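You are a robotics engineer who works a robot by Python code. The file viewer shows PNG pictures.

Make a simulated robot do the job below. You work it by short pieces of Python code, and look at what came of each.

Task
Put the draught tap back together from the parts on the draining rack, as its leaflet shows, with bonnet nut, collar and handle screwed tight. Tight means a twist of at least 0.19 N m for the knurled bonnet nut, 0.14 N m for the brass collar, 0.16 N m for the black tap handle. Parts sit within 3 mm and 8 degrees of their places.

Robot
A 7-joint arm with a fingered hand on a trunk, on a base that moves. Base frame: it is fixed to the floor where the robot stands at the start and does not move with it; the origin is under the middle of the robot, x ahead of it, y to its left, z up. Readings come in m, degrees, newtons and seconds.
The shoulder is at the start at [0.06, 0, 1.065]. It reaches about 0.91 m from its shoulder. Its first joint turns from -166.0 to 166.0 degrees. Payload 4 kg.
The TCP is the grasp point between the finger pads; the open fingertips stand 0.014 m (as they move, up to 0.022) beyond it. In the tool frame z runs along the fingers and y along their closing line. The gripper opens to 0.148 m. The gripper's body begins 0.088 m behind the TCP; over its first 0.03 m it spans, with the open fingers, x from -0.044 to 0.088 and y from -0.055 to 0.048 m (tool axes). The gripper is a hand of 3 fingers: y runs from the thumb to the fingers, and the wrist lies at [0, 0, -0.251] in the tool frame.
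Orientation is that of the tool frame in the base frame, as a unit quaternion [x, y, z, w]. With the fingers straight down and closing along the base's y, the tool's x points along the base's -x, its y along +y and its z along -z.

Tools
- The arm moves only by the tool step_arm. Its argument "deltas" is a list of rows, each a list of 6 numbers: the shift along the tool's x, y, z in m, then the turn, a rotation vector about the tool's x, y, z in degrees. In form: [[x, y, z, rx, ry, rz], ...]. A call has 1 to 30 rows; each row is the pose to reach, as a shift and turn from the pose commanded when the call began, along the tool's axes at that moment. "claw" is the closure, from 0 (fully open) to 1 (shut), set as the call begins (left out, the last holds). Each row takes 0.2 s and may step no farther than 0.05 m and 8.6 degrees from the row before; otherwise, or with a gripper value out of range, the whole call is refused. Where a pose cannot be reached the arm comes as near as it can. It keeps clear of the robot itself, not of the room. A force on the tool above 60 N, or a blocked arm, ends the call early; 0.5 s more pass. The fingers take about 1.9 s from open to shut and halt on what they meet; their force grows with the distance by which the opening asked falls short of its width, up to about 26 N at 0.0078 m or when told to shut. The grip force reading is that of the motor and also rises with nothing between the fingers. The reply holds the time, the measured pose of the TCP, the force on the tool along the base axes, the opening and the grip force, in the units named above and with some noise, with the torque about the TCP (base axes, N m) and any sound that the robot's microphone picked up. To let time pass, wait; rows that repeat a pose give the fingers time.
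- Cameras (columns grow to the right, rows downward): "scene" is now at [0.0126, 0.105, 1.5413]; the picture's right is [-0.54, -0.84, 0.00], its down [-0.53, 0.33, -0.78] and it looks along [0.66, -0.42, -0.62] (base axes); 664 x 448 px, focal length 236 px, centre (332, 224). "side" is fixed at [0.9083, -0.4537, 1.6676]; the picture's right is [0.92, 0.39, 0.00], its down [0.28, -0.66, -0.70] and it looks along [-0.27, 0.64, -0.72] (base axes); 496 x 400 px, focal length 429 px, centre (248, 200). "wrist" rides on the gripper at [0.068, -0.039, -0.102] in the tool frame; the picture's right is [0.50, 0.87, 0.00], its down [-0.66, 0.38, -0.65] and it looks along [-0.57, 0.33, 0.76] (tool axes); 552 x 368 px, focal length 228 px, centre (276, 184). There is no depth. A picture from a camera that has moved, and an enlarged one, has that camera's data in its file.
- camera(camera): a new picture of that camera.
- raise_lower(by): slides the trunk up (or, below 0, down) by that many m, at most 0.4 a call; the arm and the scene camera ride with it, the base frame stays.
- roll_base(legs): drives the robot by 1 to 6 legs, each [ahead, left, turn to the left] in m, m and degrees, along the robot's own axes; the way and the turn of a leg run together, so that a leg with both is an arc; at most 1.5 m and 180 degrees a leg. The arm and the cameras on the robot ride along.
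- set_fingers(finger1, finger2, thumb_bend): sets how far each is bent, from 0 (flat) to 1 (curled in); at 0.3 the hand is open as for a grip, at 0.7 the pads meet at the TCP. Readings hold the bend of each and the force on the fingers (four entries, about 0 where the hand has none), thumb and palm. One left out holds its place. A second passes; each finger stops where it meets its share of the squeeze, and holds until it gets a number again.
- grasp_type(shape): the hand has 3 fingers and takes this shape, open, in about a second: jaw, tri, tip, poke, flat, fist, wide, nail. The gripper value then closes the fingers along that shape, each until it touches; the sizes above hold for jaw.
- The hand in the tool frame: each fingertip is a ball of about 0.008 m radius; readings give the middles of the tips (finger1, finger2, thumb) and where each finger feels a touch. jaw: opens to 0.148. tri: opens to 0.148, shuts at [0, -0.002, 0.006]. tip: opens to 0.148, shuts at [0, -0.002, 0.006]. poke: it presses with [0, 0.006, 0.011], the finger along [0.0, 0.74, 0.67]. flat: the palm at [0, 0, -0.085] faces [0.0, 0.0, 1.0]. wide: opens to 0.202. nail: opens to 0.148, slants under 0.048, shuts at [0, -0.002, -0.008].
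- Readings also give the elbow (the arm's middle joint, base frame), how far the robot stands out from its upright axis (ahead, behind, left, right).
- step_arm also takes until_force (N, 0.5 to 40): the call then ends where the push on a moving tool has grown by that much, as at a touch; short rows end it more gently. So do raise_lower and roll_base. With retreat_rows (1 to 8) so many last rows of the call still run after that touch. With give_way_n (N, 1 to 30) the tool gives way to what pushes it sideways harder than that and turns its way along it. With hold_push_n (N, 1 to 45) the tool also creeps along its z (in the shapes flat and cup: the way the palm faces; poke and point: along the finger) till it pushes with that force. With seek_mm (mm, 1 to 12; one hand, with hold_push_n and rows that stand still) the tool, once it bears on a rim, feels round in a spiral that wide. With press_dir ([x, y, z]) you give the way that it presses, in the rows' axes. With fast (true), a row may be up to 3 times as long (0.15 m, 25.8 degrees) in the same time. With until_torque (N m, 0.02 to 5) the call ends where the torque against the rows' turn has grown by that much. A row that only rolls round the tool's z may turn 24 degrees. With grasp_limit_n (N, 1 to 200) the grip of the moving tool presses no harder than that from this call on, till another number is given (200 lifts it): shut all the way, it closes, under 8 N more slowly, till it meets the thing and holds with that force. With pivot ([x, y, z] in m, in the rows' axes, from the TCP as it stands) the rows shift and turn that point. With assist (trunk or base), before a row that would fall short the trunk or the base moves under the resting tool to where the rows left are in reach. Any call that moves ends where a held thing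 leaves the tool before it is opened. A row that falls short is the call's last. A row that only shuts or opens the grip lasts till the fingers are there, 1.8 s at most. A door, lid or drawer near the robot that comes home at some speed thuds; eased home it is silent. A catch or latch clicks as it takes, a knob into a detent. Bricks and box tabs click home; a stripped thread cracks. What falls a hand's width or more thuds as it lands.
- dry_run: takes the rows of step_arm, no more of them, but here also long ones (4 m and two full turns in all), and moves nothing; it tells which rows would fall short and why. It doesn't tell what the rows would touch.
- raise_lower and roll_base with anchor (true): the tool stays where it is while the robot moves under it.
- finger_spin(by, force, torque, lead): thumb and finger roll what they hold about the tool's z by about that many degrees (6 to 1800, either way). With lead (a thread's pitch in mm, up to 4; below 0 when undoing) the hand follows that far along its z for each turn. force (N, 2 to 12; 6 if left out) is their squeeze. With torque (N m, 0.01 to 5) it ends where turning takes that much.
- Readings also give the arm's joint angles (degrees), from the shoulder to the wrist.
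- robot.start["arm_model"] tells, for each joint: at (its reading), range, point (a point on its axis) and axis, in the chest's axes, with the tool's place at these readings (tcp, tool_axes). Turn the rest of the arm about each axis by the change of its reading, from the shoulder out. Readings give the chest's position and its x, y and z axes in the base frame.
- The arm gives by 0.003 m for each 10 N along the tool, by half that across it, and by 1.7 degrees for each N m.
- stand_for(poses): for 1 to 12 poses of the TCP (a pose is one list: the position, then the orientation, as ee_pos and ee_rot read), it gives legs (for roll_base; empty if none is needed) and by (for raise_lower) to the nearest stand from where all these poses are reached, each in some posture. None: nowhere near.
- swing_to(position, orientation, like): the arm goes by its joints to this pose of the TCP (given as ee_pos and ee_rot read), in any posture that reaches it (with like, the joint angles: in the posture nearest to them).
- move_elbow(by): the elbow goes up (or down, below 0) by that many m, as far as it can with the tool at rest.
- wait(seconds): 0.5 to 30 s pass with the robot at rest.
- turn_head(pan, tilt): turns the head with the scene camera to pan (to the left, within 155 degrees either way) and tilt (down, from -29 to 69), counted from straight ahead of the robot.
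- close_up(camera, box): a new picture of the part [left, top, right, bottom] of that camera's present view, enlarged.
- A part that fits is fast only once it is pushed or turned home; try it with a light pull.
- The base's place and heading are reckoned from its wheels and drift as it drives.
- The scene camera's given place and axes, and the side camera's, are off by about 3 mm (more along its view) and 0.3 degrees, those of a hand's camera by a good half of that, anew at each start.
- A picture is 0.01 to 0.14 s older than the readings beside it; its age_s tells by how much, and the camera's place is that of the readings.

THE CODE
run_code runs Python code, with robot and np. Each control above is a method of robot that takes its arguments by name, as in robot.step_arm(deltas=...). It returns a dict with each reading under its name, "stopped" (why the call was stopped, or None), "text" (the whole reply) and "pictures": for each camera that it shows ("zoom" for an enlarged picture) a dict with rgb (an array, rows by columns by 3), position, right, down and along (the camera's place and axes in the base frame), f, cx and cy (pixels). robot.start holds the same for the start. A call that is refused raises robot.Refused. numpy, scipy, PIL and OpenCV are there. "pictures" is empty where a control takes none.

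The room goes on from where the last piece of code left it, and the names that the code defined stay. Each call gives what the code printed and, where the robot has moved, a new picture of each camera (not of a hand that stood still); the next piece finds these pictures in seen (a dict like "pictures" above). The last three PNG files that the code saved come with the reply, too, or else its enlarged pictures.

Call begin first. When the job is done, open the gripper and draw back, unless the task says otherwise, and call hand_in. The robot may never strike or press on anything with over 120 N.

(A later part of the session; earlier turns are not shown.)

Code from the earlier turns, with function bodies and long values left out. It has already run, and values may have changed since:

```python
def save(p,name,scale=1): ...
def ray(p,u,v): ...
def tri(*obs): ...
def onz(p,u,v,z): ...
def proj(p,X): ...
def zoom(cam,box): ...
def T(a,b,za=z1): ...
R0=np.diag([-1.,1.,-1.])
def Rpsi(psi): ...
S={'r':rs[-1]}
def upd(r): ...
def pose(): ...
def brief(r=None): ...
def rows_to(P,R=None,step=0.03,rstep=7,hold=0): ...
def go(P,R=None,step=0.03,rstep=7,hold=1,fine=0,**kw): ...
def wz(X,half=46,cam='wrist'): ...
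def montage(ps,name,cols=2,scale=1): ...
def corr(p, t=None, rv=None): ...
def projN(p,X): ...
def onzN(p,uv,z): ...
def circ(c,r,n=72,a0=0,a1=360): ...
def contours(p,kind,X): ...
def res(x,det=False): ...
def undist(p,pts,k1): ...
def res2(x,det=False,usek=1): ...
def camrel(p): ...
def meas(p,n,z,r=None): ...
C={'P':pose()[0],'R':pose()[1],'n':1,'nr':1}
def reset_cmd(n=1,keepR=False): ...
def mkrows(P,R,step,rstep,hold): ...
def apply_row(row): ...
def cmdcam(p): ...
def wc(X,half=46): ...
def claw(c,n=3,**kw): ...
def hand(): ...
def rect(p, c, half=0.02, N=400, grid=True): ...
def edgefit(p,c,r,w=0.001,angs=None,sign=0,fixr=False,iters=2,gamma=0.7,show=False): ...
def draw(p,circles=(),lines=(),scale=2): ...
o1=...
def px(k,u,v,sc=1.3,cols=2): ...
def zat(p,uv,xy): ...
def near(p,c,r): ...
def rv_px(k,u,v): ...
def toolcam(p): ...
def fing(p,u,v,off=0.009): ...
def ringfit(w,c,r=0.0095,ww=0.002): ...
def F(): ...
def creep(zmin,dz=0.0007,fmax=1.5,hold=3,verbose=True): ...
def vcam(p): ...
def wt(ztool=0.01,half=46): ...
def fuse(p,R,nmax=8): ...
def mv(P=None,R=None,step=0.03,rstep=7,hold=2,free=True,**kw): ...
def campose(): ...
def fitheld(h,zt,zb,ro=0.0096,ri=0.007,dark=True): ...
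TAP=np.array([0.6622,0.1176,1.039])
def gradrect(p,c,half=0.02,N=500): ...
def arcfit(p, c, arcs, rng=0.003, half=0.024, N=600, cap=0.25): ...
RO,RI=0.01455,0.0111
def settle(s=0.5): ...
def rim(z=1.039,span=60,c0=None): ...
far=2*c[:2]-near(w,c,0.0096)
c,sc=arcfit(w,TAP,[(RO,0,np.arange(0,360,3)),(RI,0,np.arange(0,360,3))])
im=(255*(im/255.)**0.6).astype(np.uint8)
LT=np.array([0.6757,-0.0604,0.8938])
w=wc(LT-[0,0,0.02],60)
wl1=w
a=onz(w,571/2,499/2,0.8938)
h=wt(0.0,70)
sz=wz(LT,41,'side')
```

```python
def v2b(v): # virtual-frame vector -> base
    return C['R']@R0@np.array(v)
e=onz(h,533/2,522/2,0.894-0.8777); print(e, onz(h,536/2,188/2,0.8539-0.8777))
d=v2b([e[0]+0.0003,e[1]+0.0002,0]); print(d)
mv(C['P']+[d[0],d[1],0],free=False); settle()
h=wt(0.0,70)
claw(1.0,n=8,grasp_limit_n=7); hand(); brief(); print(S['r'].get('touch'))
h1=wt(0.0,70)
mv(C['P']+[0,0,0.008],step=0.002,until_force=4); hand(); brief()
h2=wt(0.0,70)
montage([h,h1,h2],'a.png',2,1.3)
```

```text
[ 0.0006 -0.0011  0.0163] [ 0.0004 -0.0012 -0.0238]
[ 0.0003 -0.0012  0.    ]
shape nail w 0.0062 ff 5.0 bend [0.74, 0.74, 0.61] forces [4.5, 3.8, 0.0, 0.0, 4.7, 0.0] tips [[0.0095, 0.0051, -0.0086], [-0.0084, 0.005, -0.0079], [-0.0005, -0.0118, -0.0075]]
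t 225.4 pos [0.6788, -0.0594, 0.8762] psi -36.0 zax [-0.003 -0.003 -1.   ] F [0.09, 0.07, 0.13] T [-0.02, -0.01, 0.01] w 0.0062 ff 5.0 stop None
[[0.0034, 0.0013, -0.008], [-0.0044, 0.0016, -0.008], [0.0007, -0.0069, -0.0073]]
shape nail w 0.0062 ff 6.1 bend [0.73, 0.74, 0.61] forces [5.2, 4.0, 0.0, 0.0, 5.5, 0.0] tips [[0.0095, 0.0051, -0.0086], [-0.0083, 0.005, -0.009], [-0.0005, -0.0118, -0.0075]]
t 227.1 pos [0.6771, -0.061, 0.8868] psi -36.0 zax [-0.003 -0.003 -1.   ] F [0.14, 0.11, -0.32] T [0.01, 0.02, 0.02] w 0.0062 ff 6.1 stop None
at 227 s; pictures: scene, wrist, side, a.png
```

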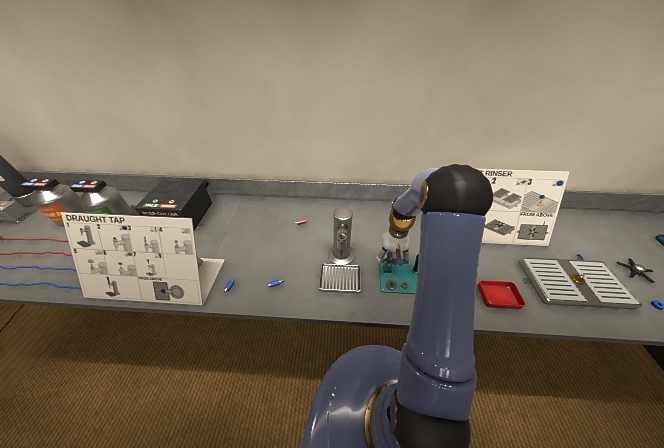

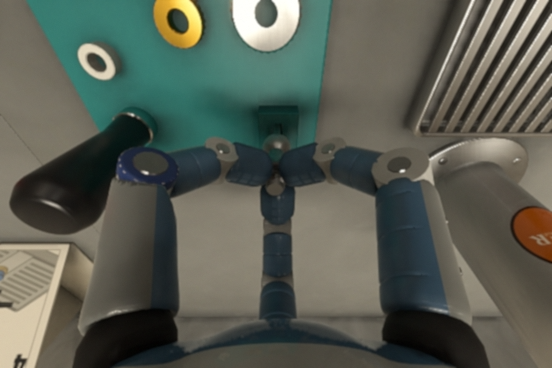

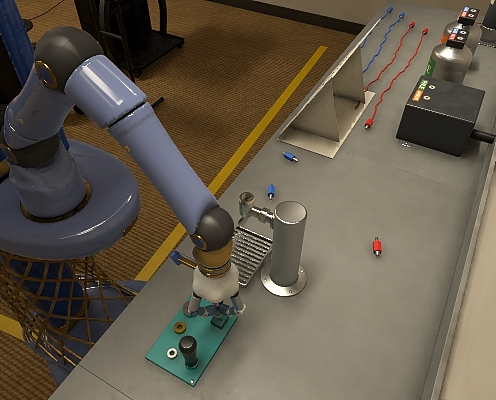

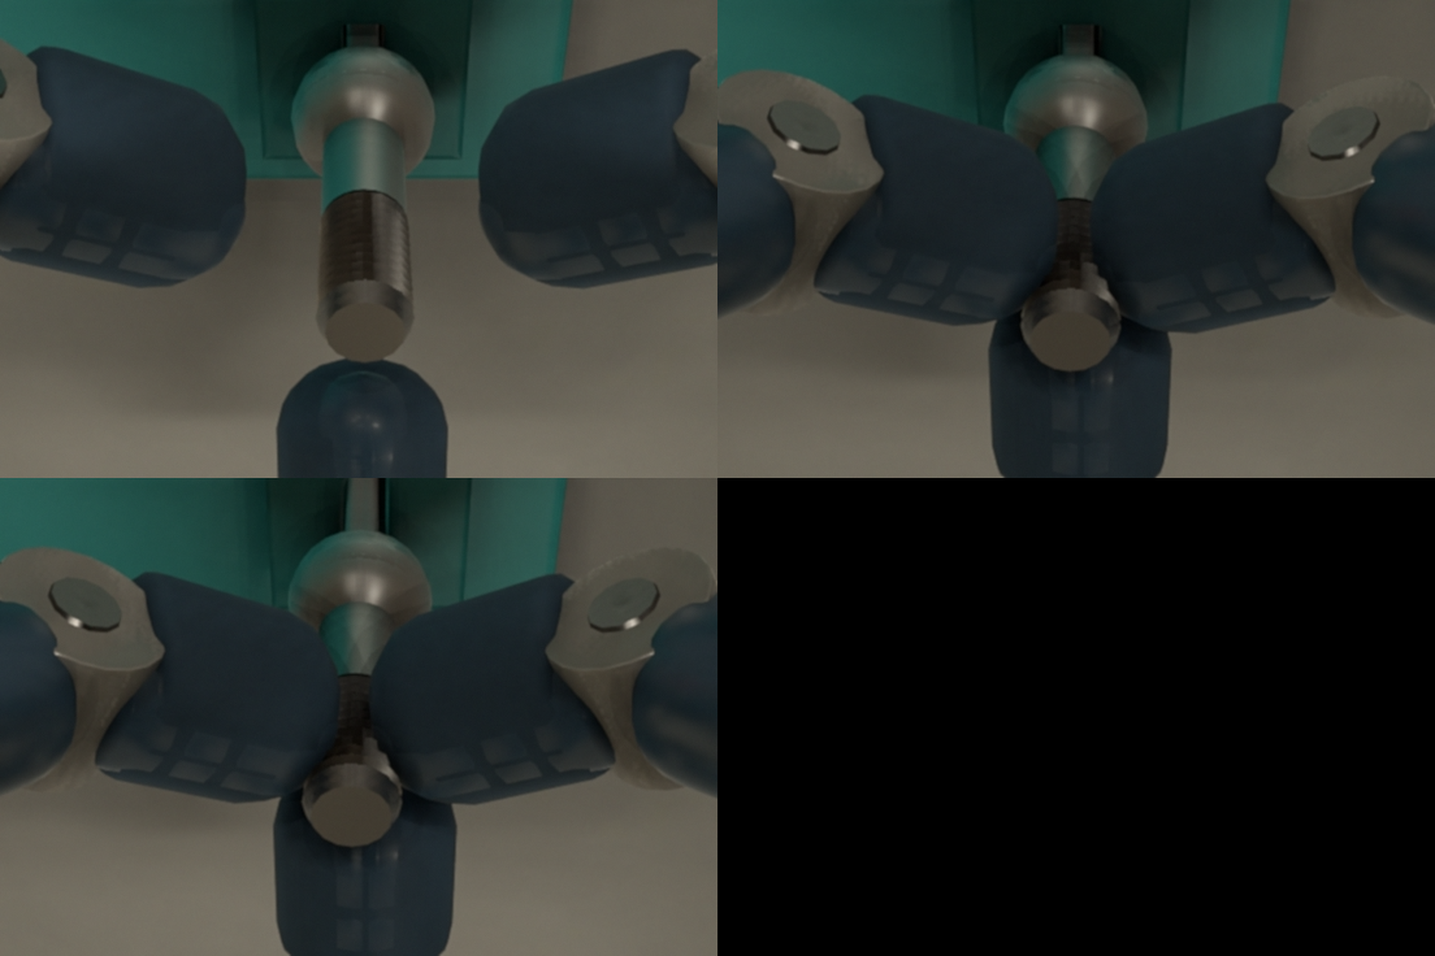

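```python
mv(C['P']+[0,0,0.02],step=0.003,until_force=4); hand()
mv([0.676,-0.06,0.96],step=0.008); settle(); hand()
h=wt(0.02,46); sz=wz(C['P']-[0,0,0.02],41,'side'); sc=wz(C['P']-[0,0,0.02],55,'scene')
save(h,'a.png',2); save(sz,'b.png',2); save(sc,'c.png',1.5)
```

```text
shape nail w 0.0058 ff 6.8 bend [0.74, 0.74, 0.61] forces [5.7, 4.7, 0.1, 0.0, 6.3, 0.0] tips [[0.0095, 0.0051, -0.0086], [-0.0074, 0.0054, -0.008], [-0.0005, -0.0118, -0.0075]]
shape nail w 0.0058 ff 7.1 bend [0.74, 0.74, 0.61] forces [5.6, 4.8, 0.0, 0.0, 6.1, 0.0] tips [[0.0095, 0.0051, -0.0086], [-0.0074, 0.0054, -0.008], [-0.0005, -0.0118, -0.0075]]
at 232 s; pictures: scene, wrist, side, a.png, b.png, c.png
```

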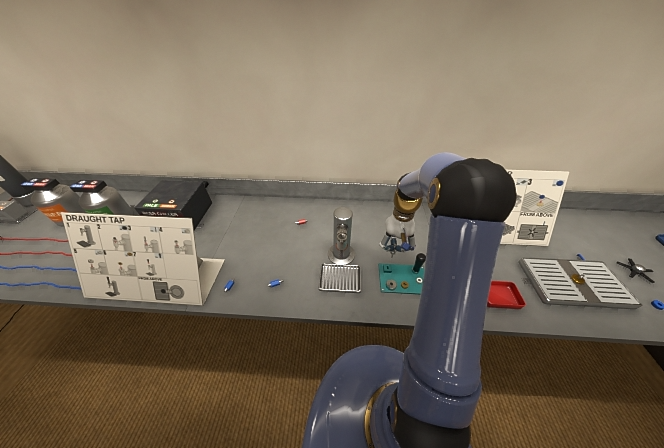

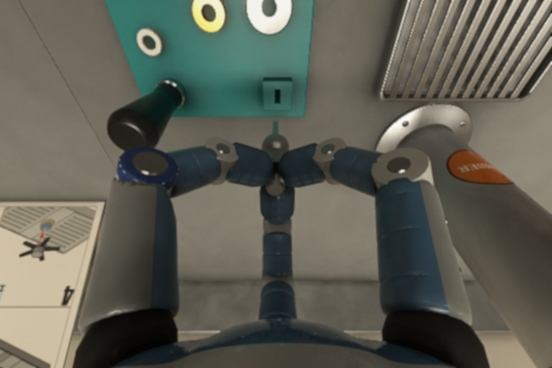

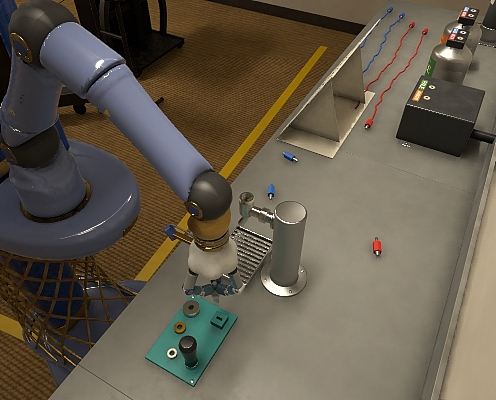

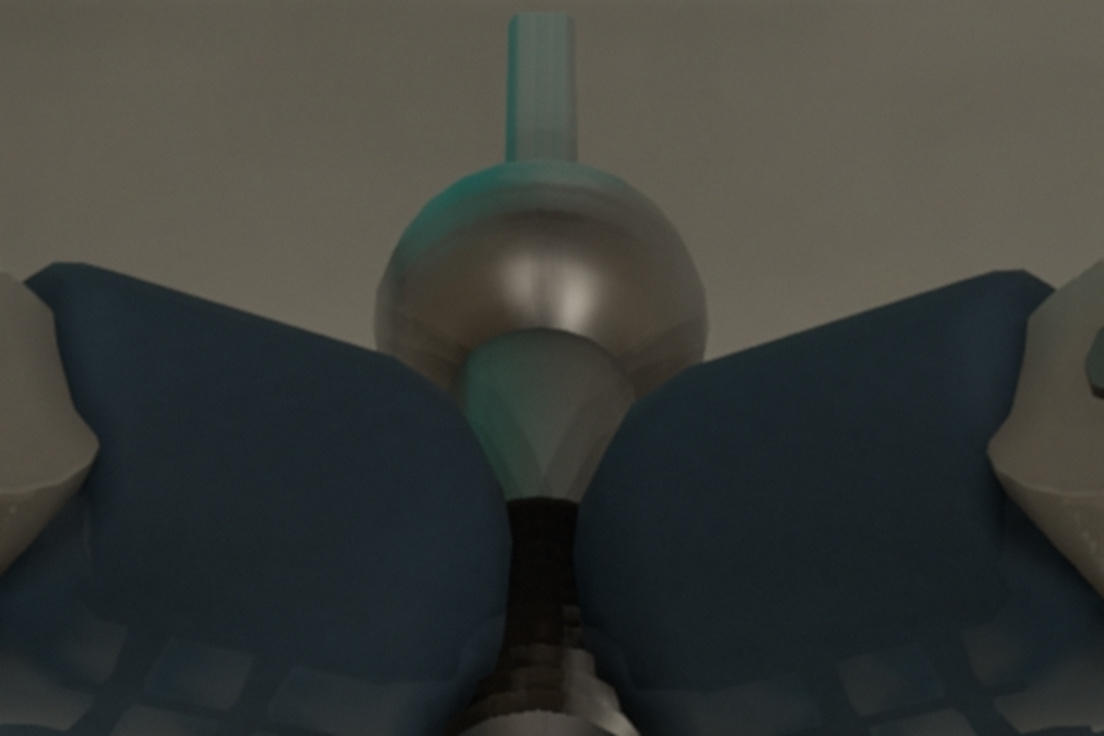

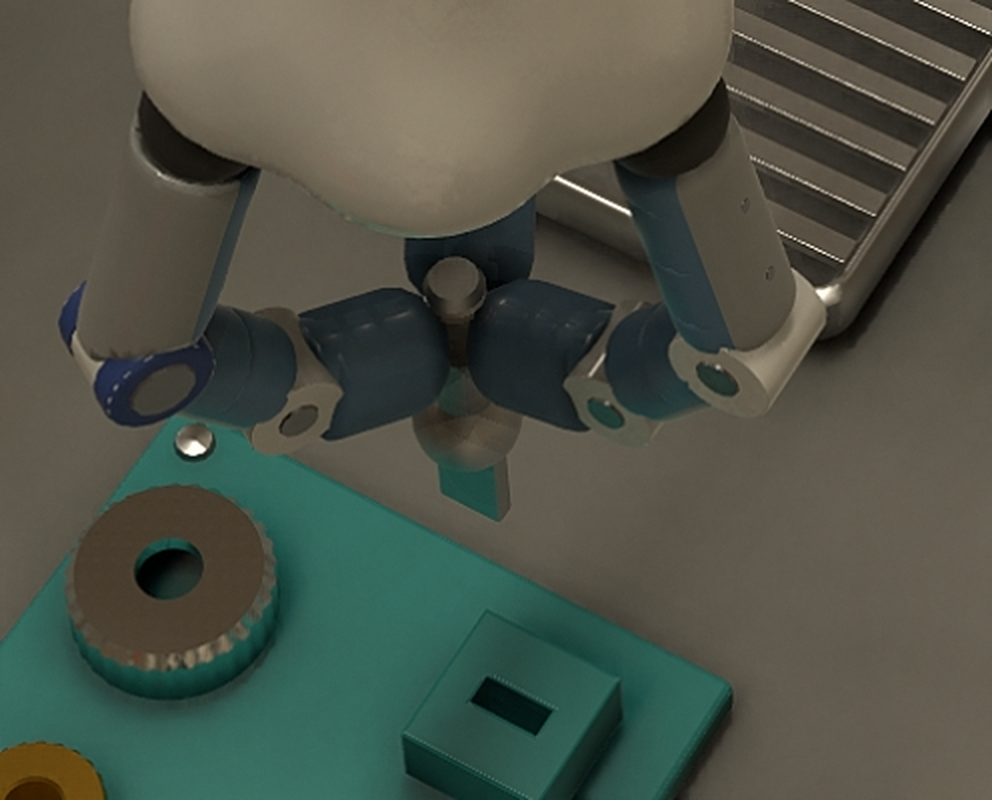

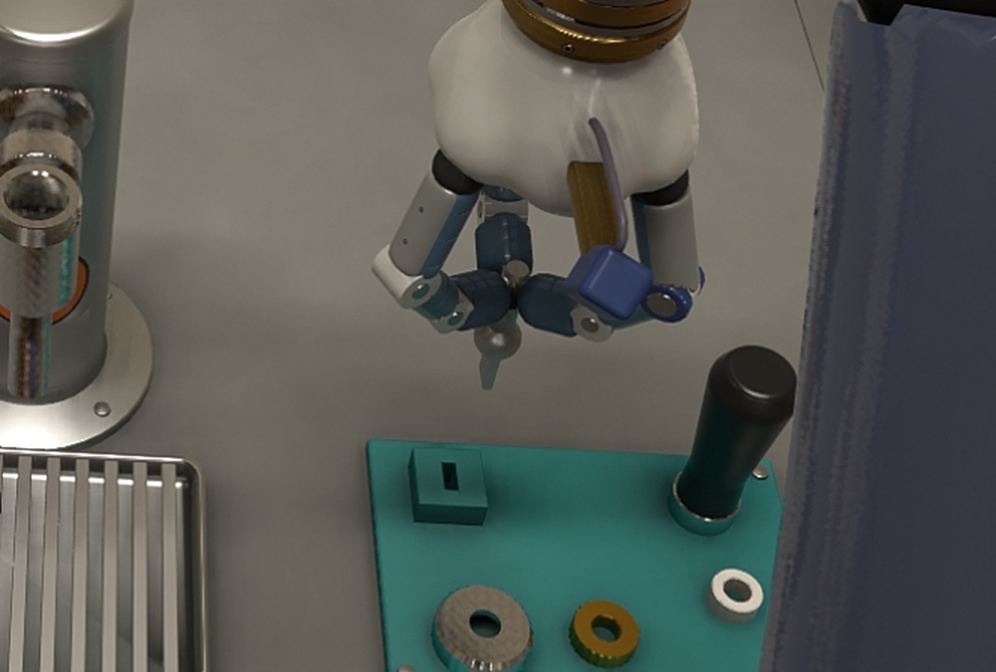

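```python
hh=wt(0.0,70)
def b2v(X): return R0@C['R'].T@(np.array(X)-C['P'])
def sidev(p):
    q=dict(p); M=R0@C['R'].T
    q['position']=b2v(p['position'])
    for k in ['right','down','along']: q[k]=M@np.array(p[k])
    return q
sv=sidev(sz)
print('ball',tri((h,541/2,326/2),(sv,466/2,423/2)))
print('tail near edge',onz(h,542/2,13/2,-0.048), 'ball',onz(h,541/2,326/2,-0.0238))
for n,uv,z in [('top',(455,283),0.0163),('ball',(466,423),-0.0238),('tailA',(441,493),-0.048),('tailB',(499,521),-0.048),('tailC',(510,508),-0.048)]:
    print(n,onz(sv,uv[0]/2,uv[1]/2,z)*1000)
save(hh,'a.png',2)
```

```text
ball (array([-0.0007, -0.0033, -0.0227]), [0.002242194832292418, 0.0022421948322924154])
tail near edge [-0.0054 -0.0038 -0.048 ] ball [ 0.0001 -0.0006 -0.0238]
top [-0.9382 -4.8253 16.3   ]
ball [ -0.8402  -5.3092 -23.8   ]
tailA [ -5.079   -9.1713 -48.    ]
tailB [  4.444   -3.3939 -48.    ]
tailC [  3.2292  -0.6943 -48.    ]
at 232 s; pictures: a.png
```

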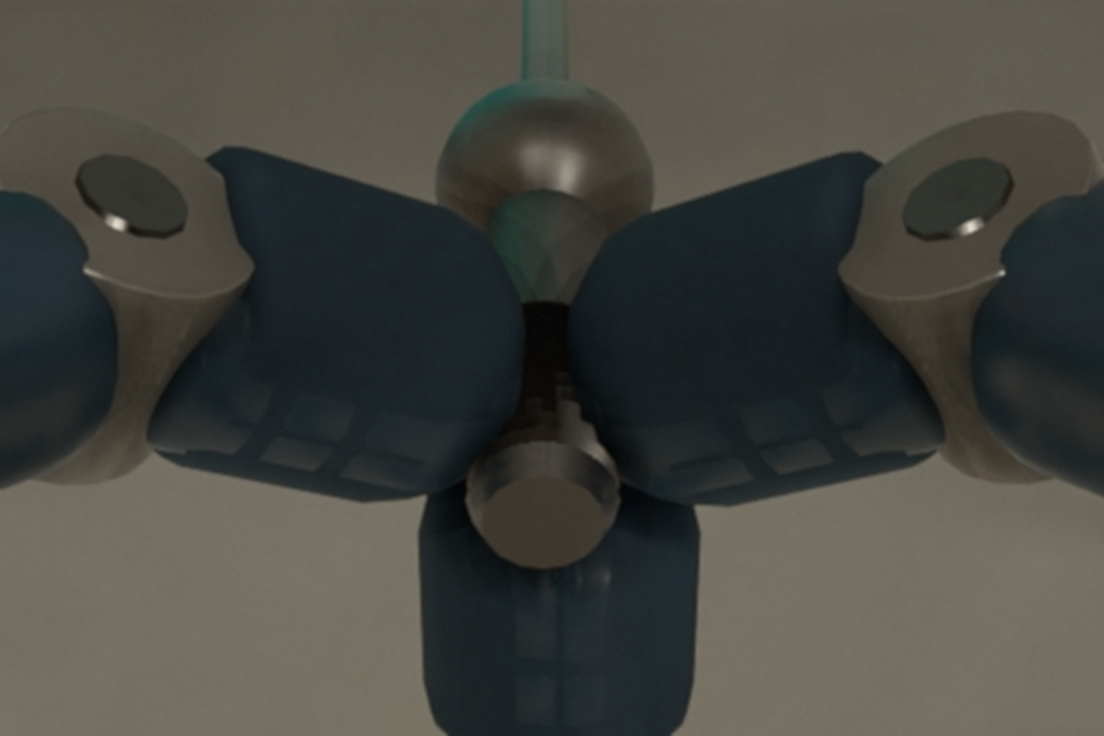

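```python
LOFF=np.array([-0.0001,-0.0007,0])
mv([0.676,-0.06,1.12],Rpsi(-37),step=0.015)
mv([0.6632,0.1187,1.12],Rpsi(-37),step=0.015); settle(); hand()
mv([0.6632,0.1187,1.10],Rpsi(-37),step=0.006); settle()
def rim2(z=1.039,angs=np.r_[-110:-15:2,15:110:2],c0=None):
    w=wc(np.r_[TAP[:2],z]); c0=TAP if c0 is None else c0
    c,sc=arcfit(w,np.r_[c0[:2],z],[(RO,0,angs),(RI,0,angs)])
    return w,c,sc
TAP=np.array([0.6625,0.1181,1.039])
w,c,sc=rim2(); print(c,sc,'lever',C['P']+v2b(LOFF))
save({'rgb':draw(w,[(c,RO,(255,0,0)),(c,RI,(0,255,0))])},'a.png')
```

```text
shape nail w 0.0068 ff 7.7 bend [0.74, 0.74, 0.61] forces [5.9, 5.0, 0.0, 0.1, 7.2, 0.0] tips [[0.009, 0.0044, -0.0081], [-0.0084, 0.0044, -0.0083], [-0.0005, -0.0118, -0.0075]]
[0.6623 0.1172 1.039 ] 0.7914103898768422 lever [0.6626 0.1184 1.1   ]
at 239 s; pictures: scene, wrist, side, a.png
```

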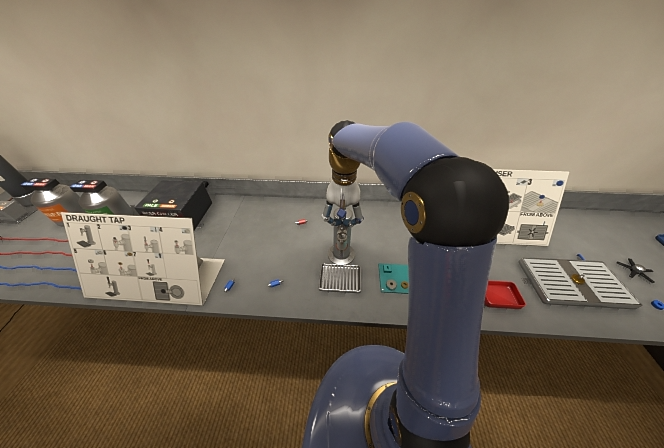

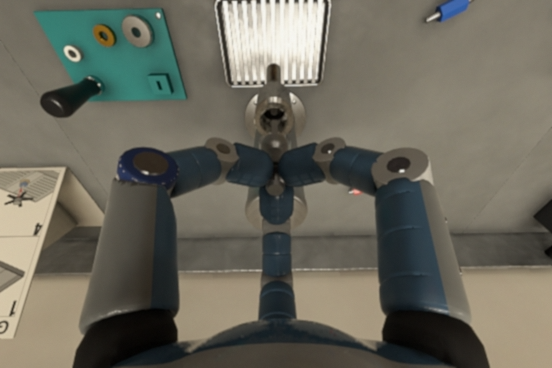

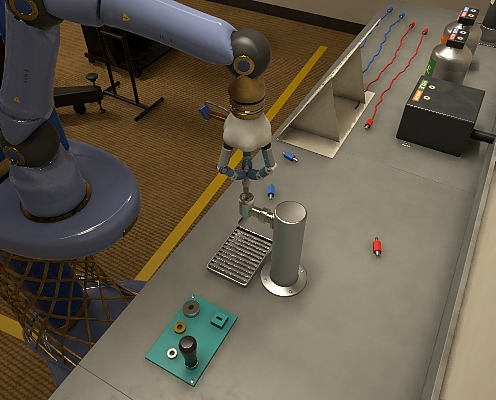

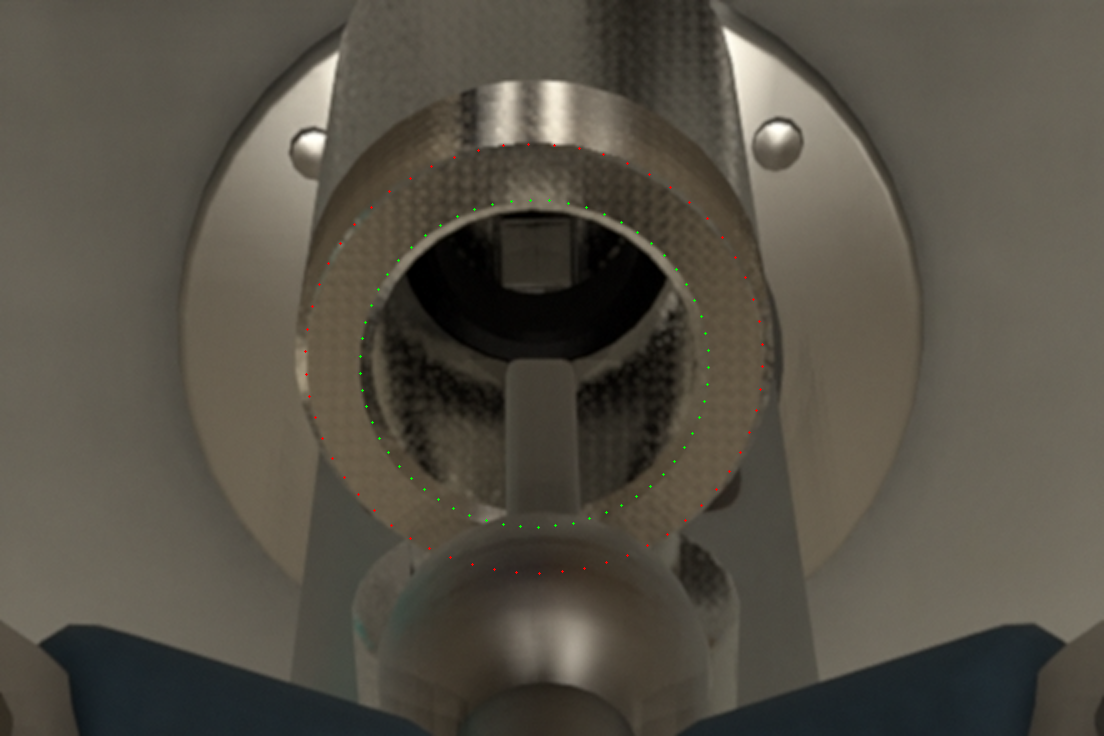

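```python
mv([C['P'][0],C['P'][1]-0.0008,1.074],step=0.004,until_force=2); settle(); brief()
w,c,sc=rim2(angs=np.r_[-100:100:2]); print(c,sc,'lever',C['P']+v2b(LOFF))
sz=wz(TAP,41,'side'); save(sz,'b.png',2)
save({'rgb':draw(w,[(c,RO,(255,0,0)),(c,RI,(0,255,0))])},'a.png')
```

```text
t 241.9 pos [0.6628, 0.1177, 1.0733] psi -37.0 zax [ 0.001  0.004 -1.   ] F [0.14, -0.38, -0.49] T [0.02, 0.0, 0.02] w 0.0054 ff 7.2 stop None
[0.6629 0.118  1.039 ] 0.8260641854215544 lever [0.6625 0.1176 1.0739]
at 242 s; pictures: scene, wrist, side, b.png, a.png
```

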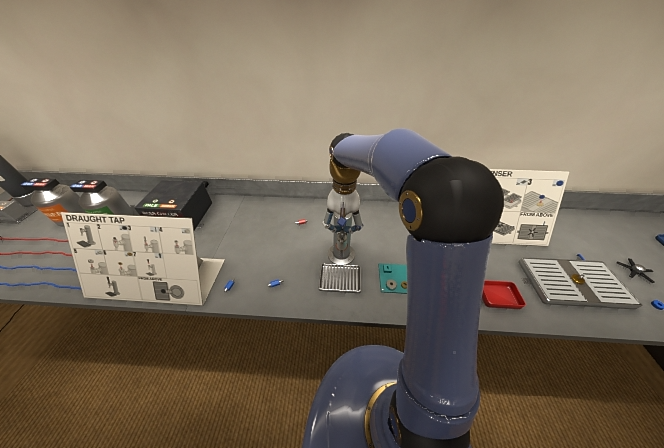

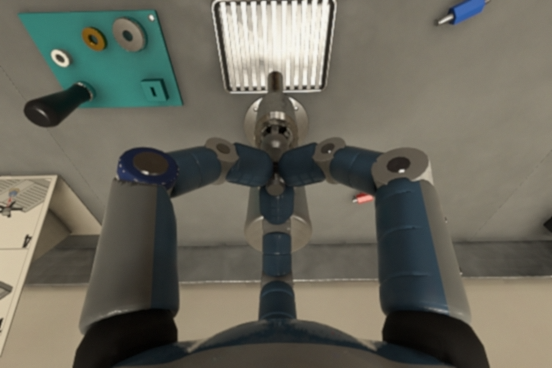

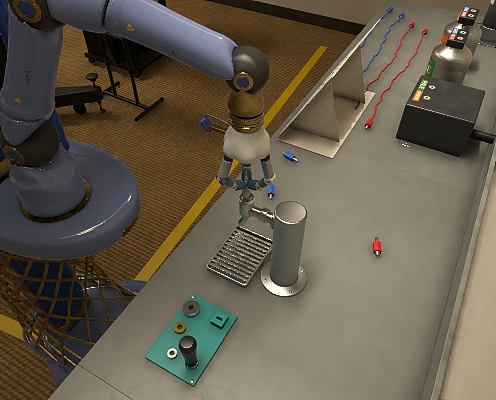

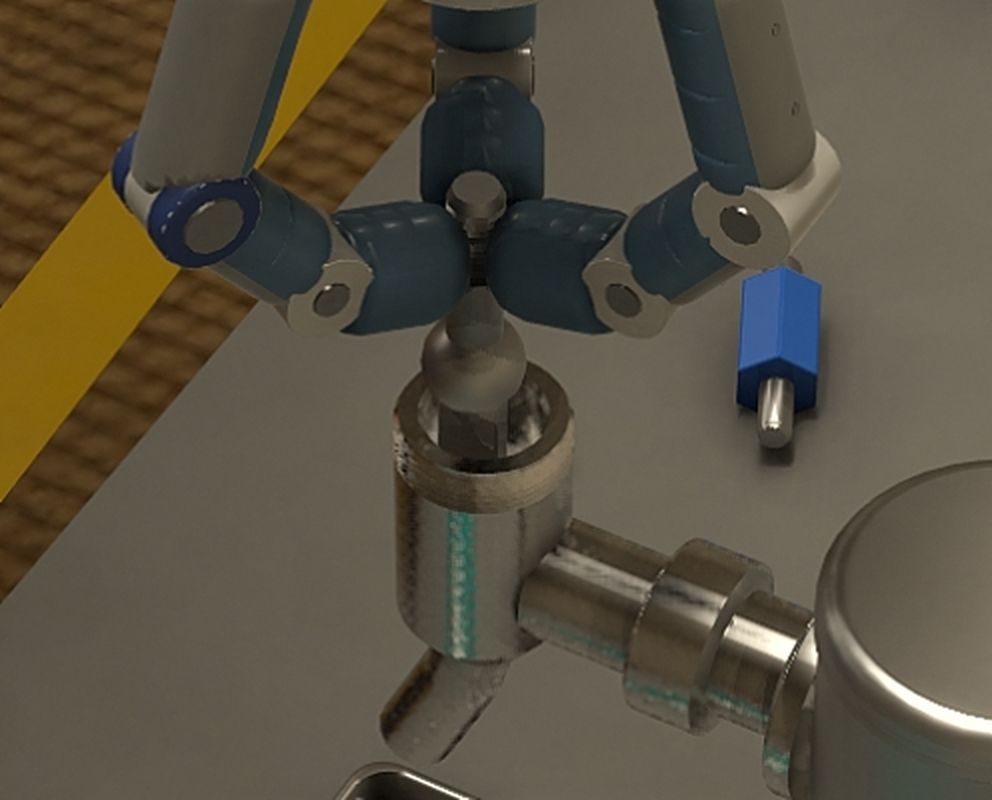

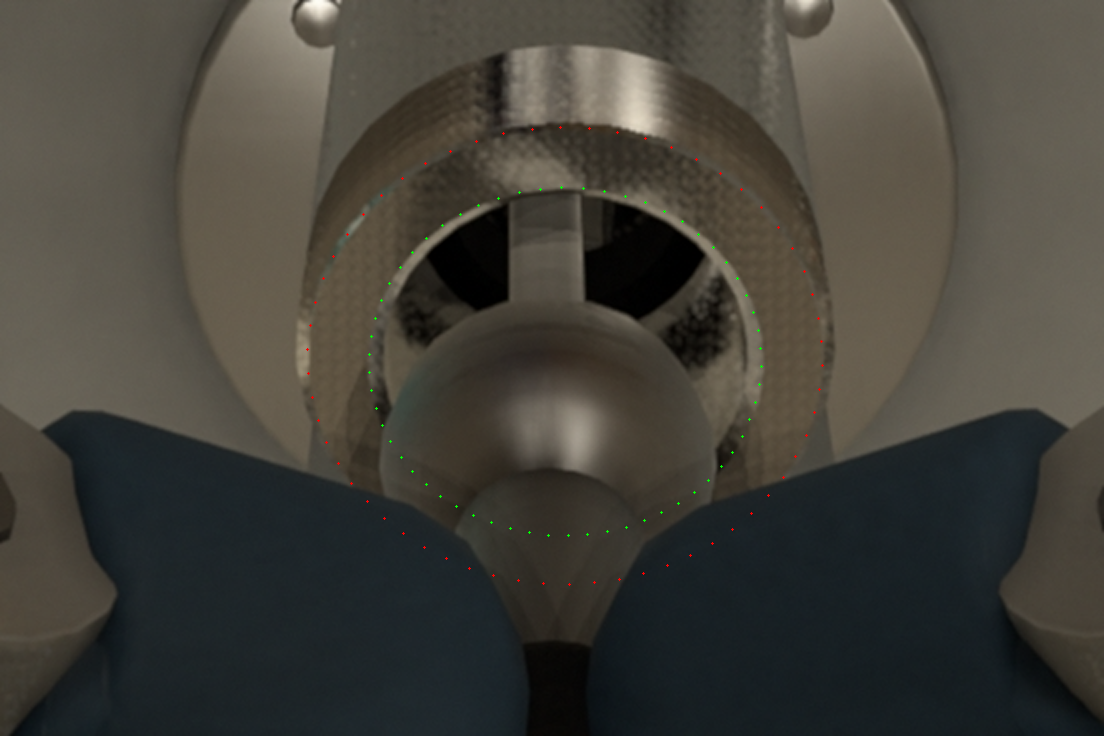

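```python
mv(C['P']+[0.0012,0.0009,-0.004],step=0.002,free=False); settle(); brief()
w,c,sc=rim2(angs=np.r_[-100:100:2]); print(c,sc,'lever',C['P']+v2b(LOFF))
sz=wz(TAP,41,'side'); save(sz,'b.png',2)
save({'rgb':draw(w,[(c,RO,(255,0,0)),(c,RI,(0,255,0))])},'a.png')
```

```text
t 243.5 pos [0.6655, 0.1189, 1.0697] psi -37.0 zax [ 0.001  0.004 -1.   ] F [0.09, -0.08, -0.35] T [-0.02, -0.03, 0.01] w 0.0053 ff 7.0 stop None
[0.6625 0.1187 1.039 ] 0.849878127564732 lever [0.6637 0.1185 1.0699]
at 244 s; pictures: scene, wrist, side, b.png, a.png
```

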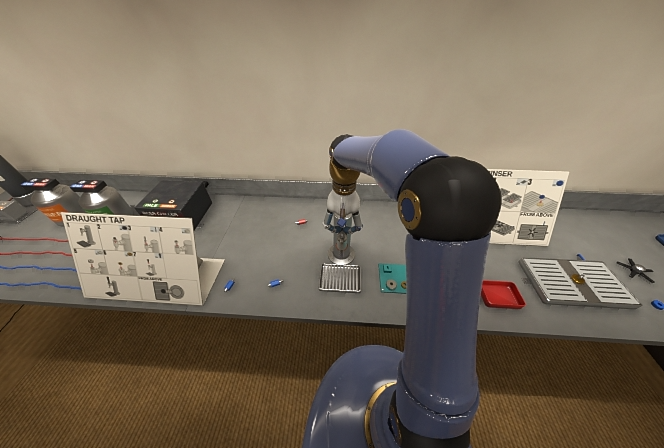

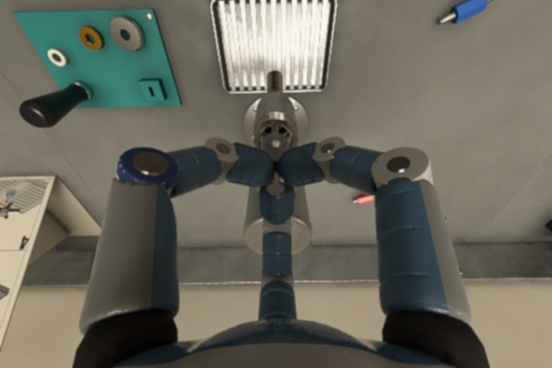

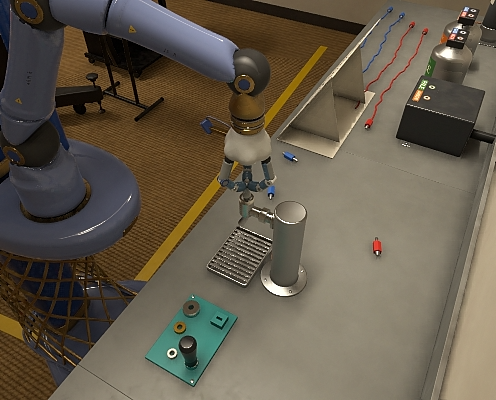

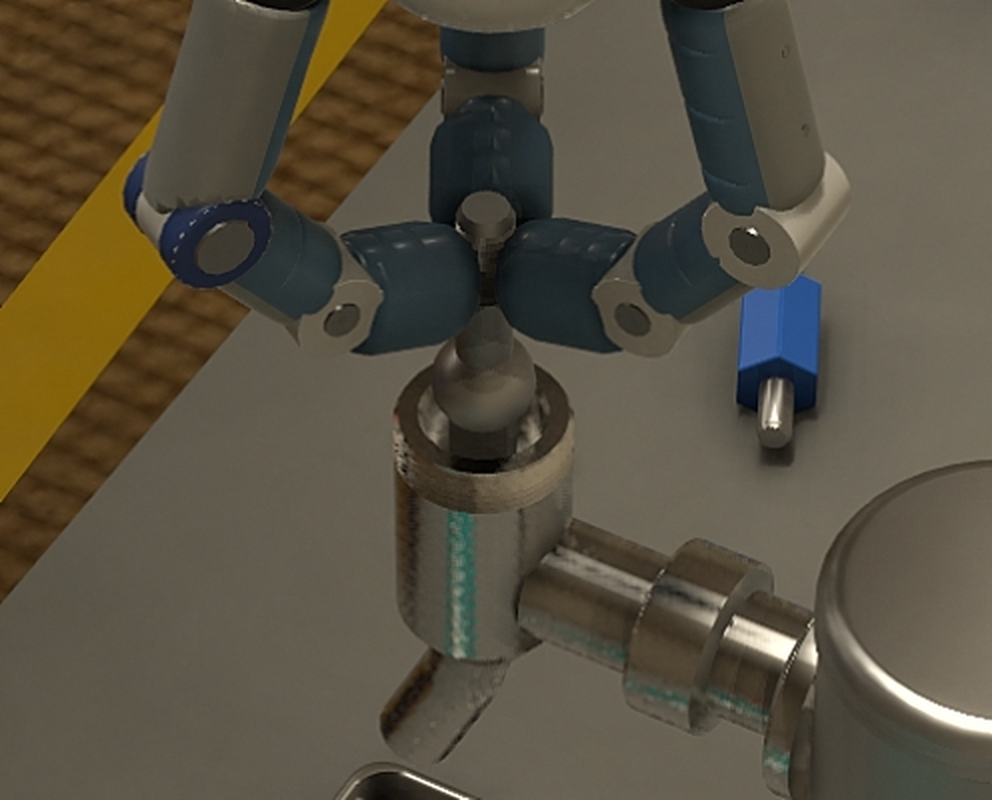

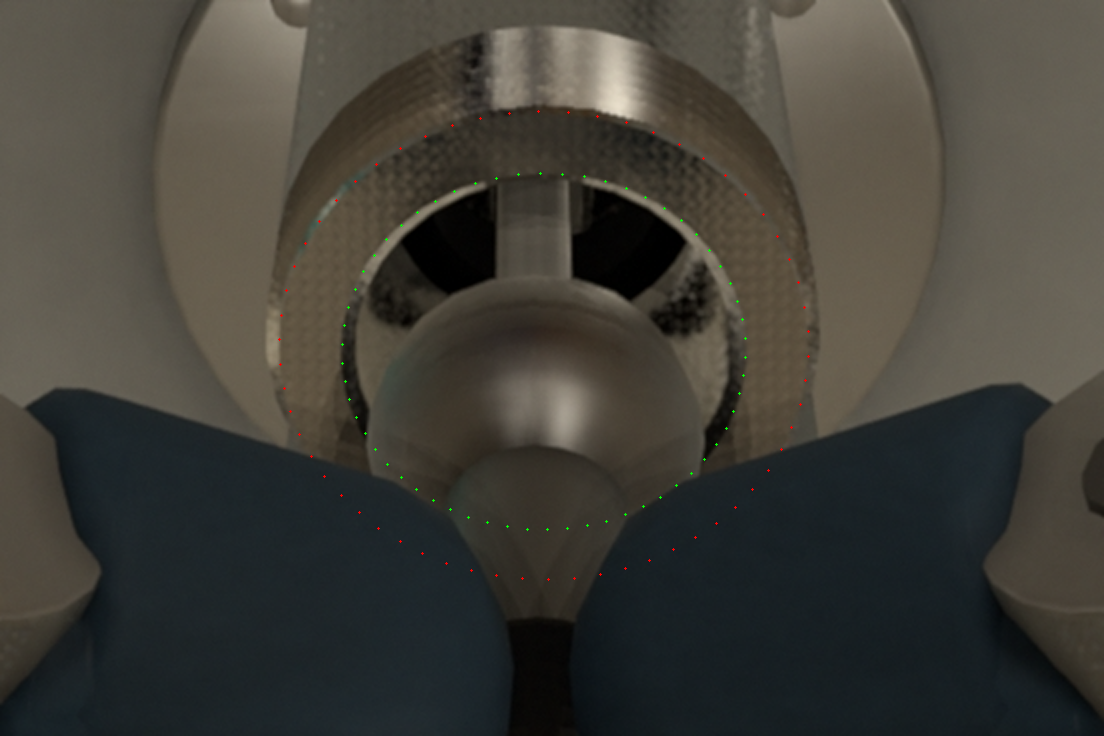

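```python
mv(C['P']+[-0.0002,0.0003,-0.002],free=False)
creep(1.042,dz=0.0015,fmax=1.5,hold=2)
hand()
h=wt(0.0,70); sz=wz(TAP,41,'side'); save(sz,'b.png',1.5); save(h,'a.png',1.5)
```

```text
z 1.0664 [0.6656, 0.1181, 1.0657] [-0.11  0.21 -0.65] [5.8, 5.2, 0.0, 0.1, 7.0, 0.0] 0.0054
z 1.0649 [0.6644, 0.1194, 1.0639] [-0.09  0.24 -0.55] [5.7, 5.2, 0.0, 0.1, 7.0, 0.0] 0.0054
z 1.0634 [0.6654, 0.1175, 1.0623] [ 0.22 -0.3  -0.8 ] [5.8, 5.2, 0.0, 0.1, 7.0, 0.0] 0.0054
z 1.0619 [0.6658, 0.118, 1.0606] [-0.08 -0.07 -0.55] [5.8, 5.2, 0.1, 0.0, 7.0, 0.1] 0.0054
z 1.0604 [0.6639, 0.1191, 1.0604] [-0.08  0.09 -0.56] [5.8, 5.2, 0.1, 0.0, 7.0, 0.0] 0.0054
z 1.0589 [0.6635, 0.1183, 1.0588] [-0.39  0.17 -0.81] [5.8, 5.2, 0.0, 0.0, 6.9, 0.0] 0.0054
z 1.0574 [0.6649, 0.1202, 1.0564] [ 0.6  -0.2  -0.42] [5.8, 5.3, 0.1, 0.0, 7.1, 0.0] 0.0054
z 1.0559 [0.665, 0.1203, 1.0559] [ 0.18  0.34 -0.73] [5.7, 5.2, 0.0, 0.1, 7.0, 0.1] 0.0054
z 1.0544 [0.6642, 0.1189, 1.0538] [-0.13 -0.03 -0.46] [5.7, 5.3, 0.0, 0.1, 7.0, 0.0] 0.0054
z 1.0529 [0.6636, 0.1191, 1.0525] [-0.18 -0.07 -0.8 ] [5.8, 5.3, 0.0, 0.1, 7.0, 0.0] 0.0054
z 1.0514 [0.6651, 0.1192, 1.0508] [-0.24  0.17 -0.41] [5.9, 5.1, 0.0, 0.0, 6.9, 0.0] 0.0058
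z 1.0499 [0.6639, 0.1185, 1.0492] [ 0.08 -0.16 -1.28] [6.0, 4.5, 0.1, 0.0, 6.5, 0.0] 0.0065
z 1.0484 [0.6644, 0.1182, 1.0479] [ 0.04 -0.15 -0.98] [6.0, 4.4, 0.1, 0.0, 6.6, 0.0] 0.0065
z 1.0469 [0.6651, 0.1189, 1.0469] [-0.39  0.26 -0.43] [6.1, 4.5, 0.0, 0.1, 6.6, 0.1] 0.0065
z 1.0454 [0.6637, 0.1208, 1.0465] [-0.39 -0.33  0.73] [6.2, 4.8, 0.1, 0.1, 6.9, 0.0] 0.0067
z 1.0439 [0.6638, 0.1209, 1.0461] [0.18 0.35 2.4 ] [6.6, 5.2, 0.0, 0.0, 7.2, 0.0] 0.0072
shape nail w 0.0072 ff 7.7 bend [0.74, 0.74, 0.61] forces [6.6, 5.2, 0.0, 0.0, 7.2, 0.0] tips [[0.0091, 0.0039, -0.0091], [-0.0076, 0.0041, -0.0094], [0.0008, -0.0117, -0.0096]]
at 256 s; pictures: scene, wrist, side, b.png, a.png
```

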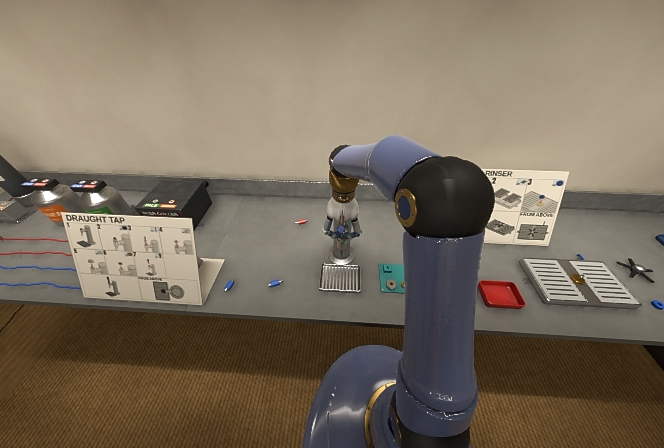

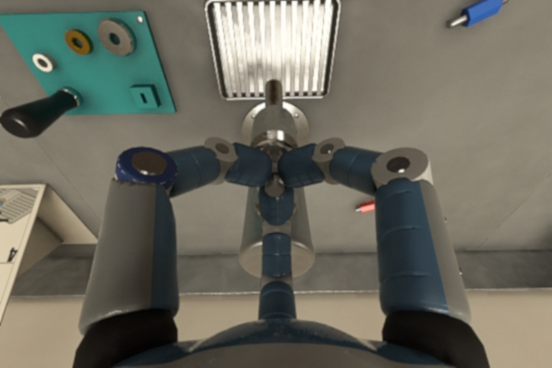

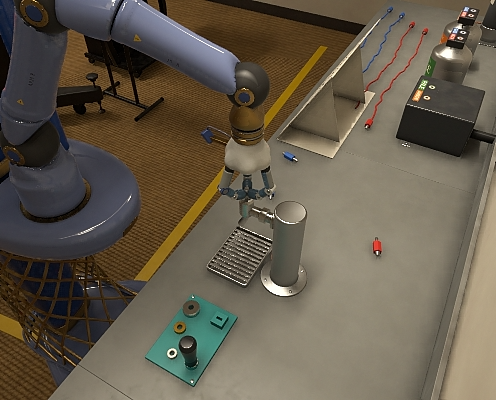

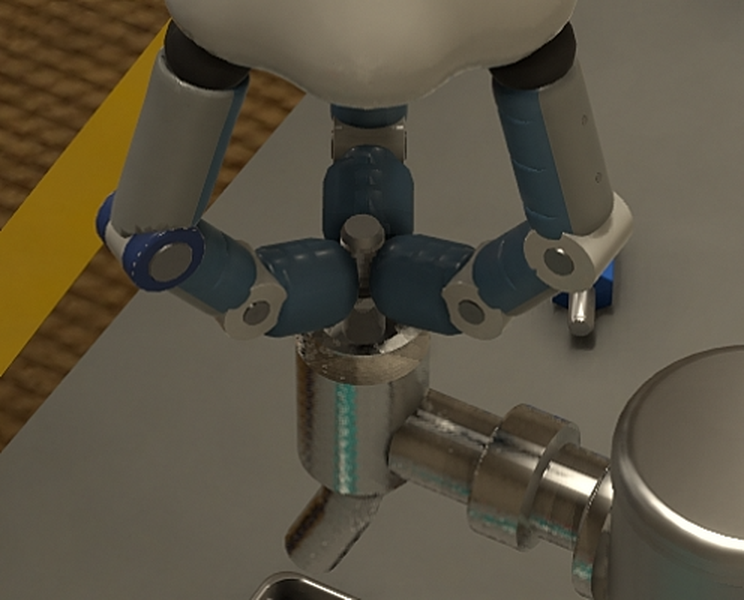

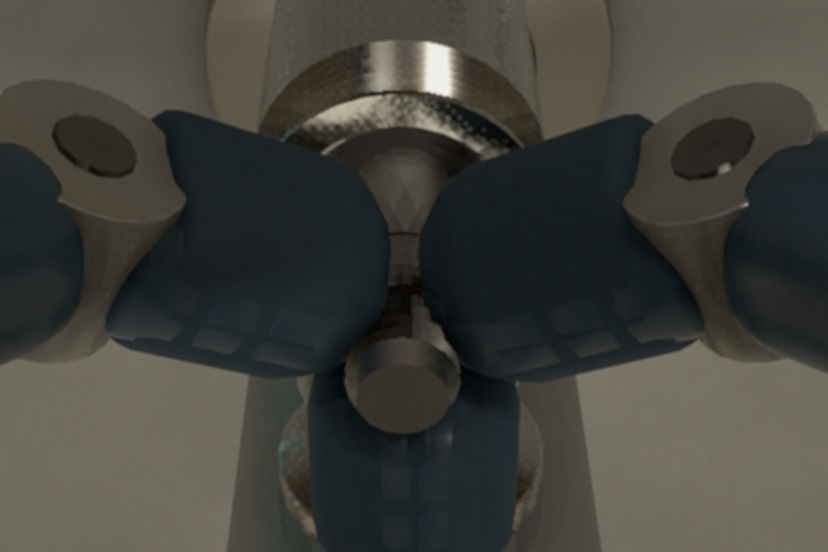

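```python
creep(1.0415,dz=0.0008,fmax=5,hold=2)
mv(C['P']+[0,0,1.0455-C['P'][2]],free=False); brief()
claw(0.8,n=5); hand()
mv(C['P']+[0,0,0.035],step=0.008,free=False); claw(0.4)
mv([0.6625,0.118,1.105],Rpsi(-36)); settle()
w,c,sc=rim2(angs=np.r_[-130:130:2]); print(c,sc)
w=wc(TAP+[0,0,0.008]); save(w,'a.png',2); wlv=w; clv=c
sz=wz(TAP,41,'side'); save(sz,'b.png',2)
```

```text
z 1.0431 [0.6635, 0.1197, 1.0454] [ 0.36 -0.36  4.57] [7.2, 5.8, 0.0, 0.0, 7.9, 0.0] 0.0077
z 1.0423 [0.6635, 0.1197, 1.0453] [0.18 0.05 5.79] [7.0, 5.4, 0.0, 0.1, 7.9, 0.1] 0.007
t 258.2 pos [0.6635, 0.1197, 1.0459] psi -37.0 zax [ 0.001  0.004 -1.   ] F [0.43, -0.3, 2.42] T [-0.03, -0.04, -0.01] w 0.0069 ff 6.5 stop None
shape nail w 0.0293 ff 0.0 bend [0.67, 0.67, 0.55] forces [0.0, 0.0, 0.0, 0.1, 0.0, 0.1] tips [[0.0216, 0.011, -0.0081], [-0.0192, 0.012, -0.0084], [0.0002, -0.0238, -0.0083]]
[0.6631 0.1199 1.039 ] 0.803445881543331
at 265 s; pictures: scene, wrist, side, a.png, b.png
```

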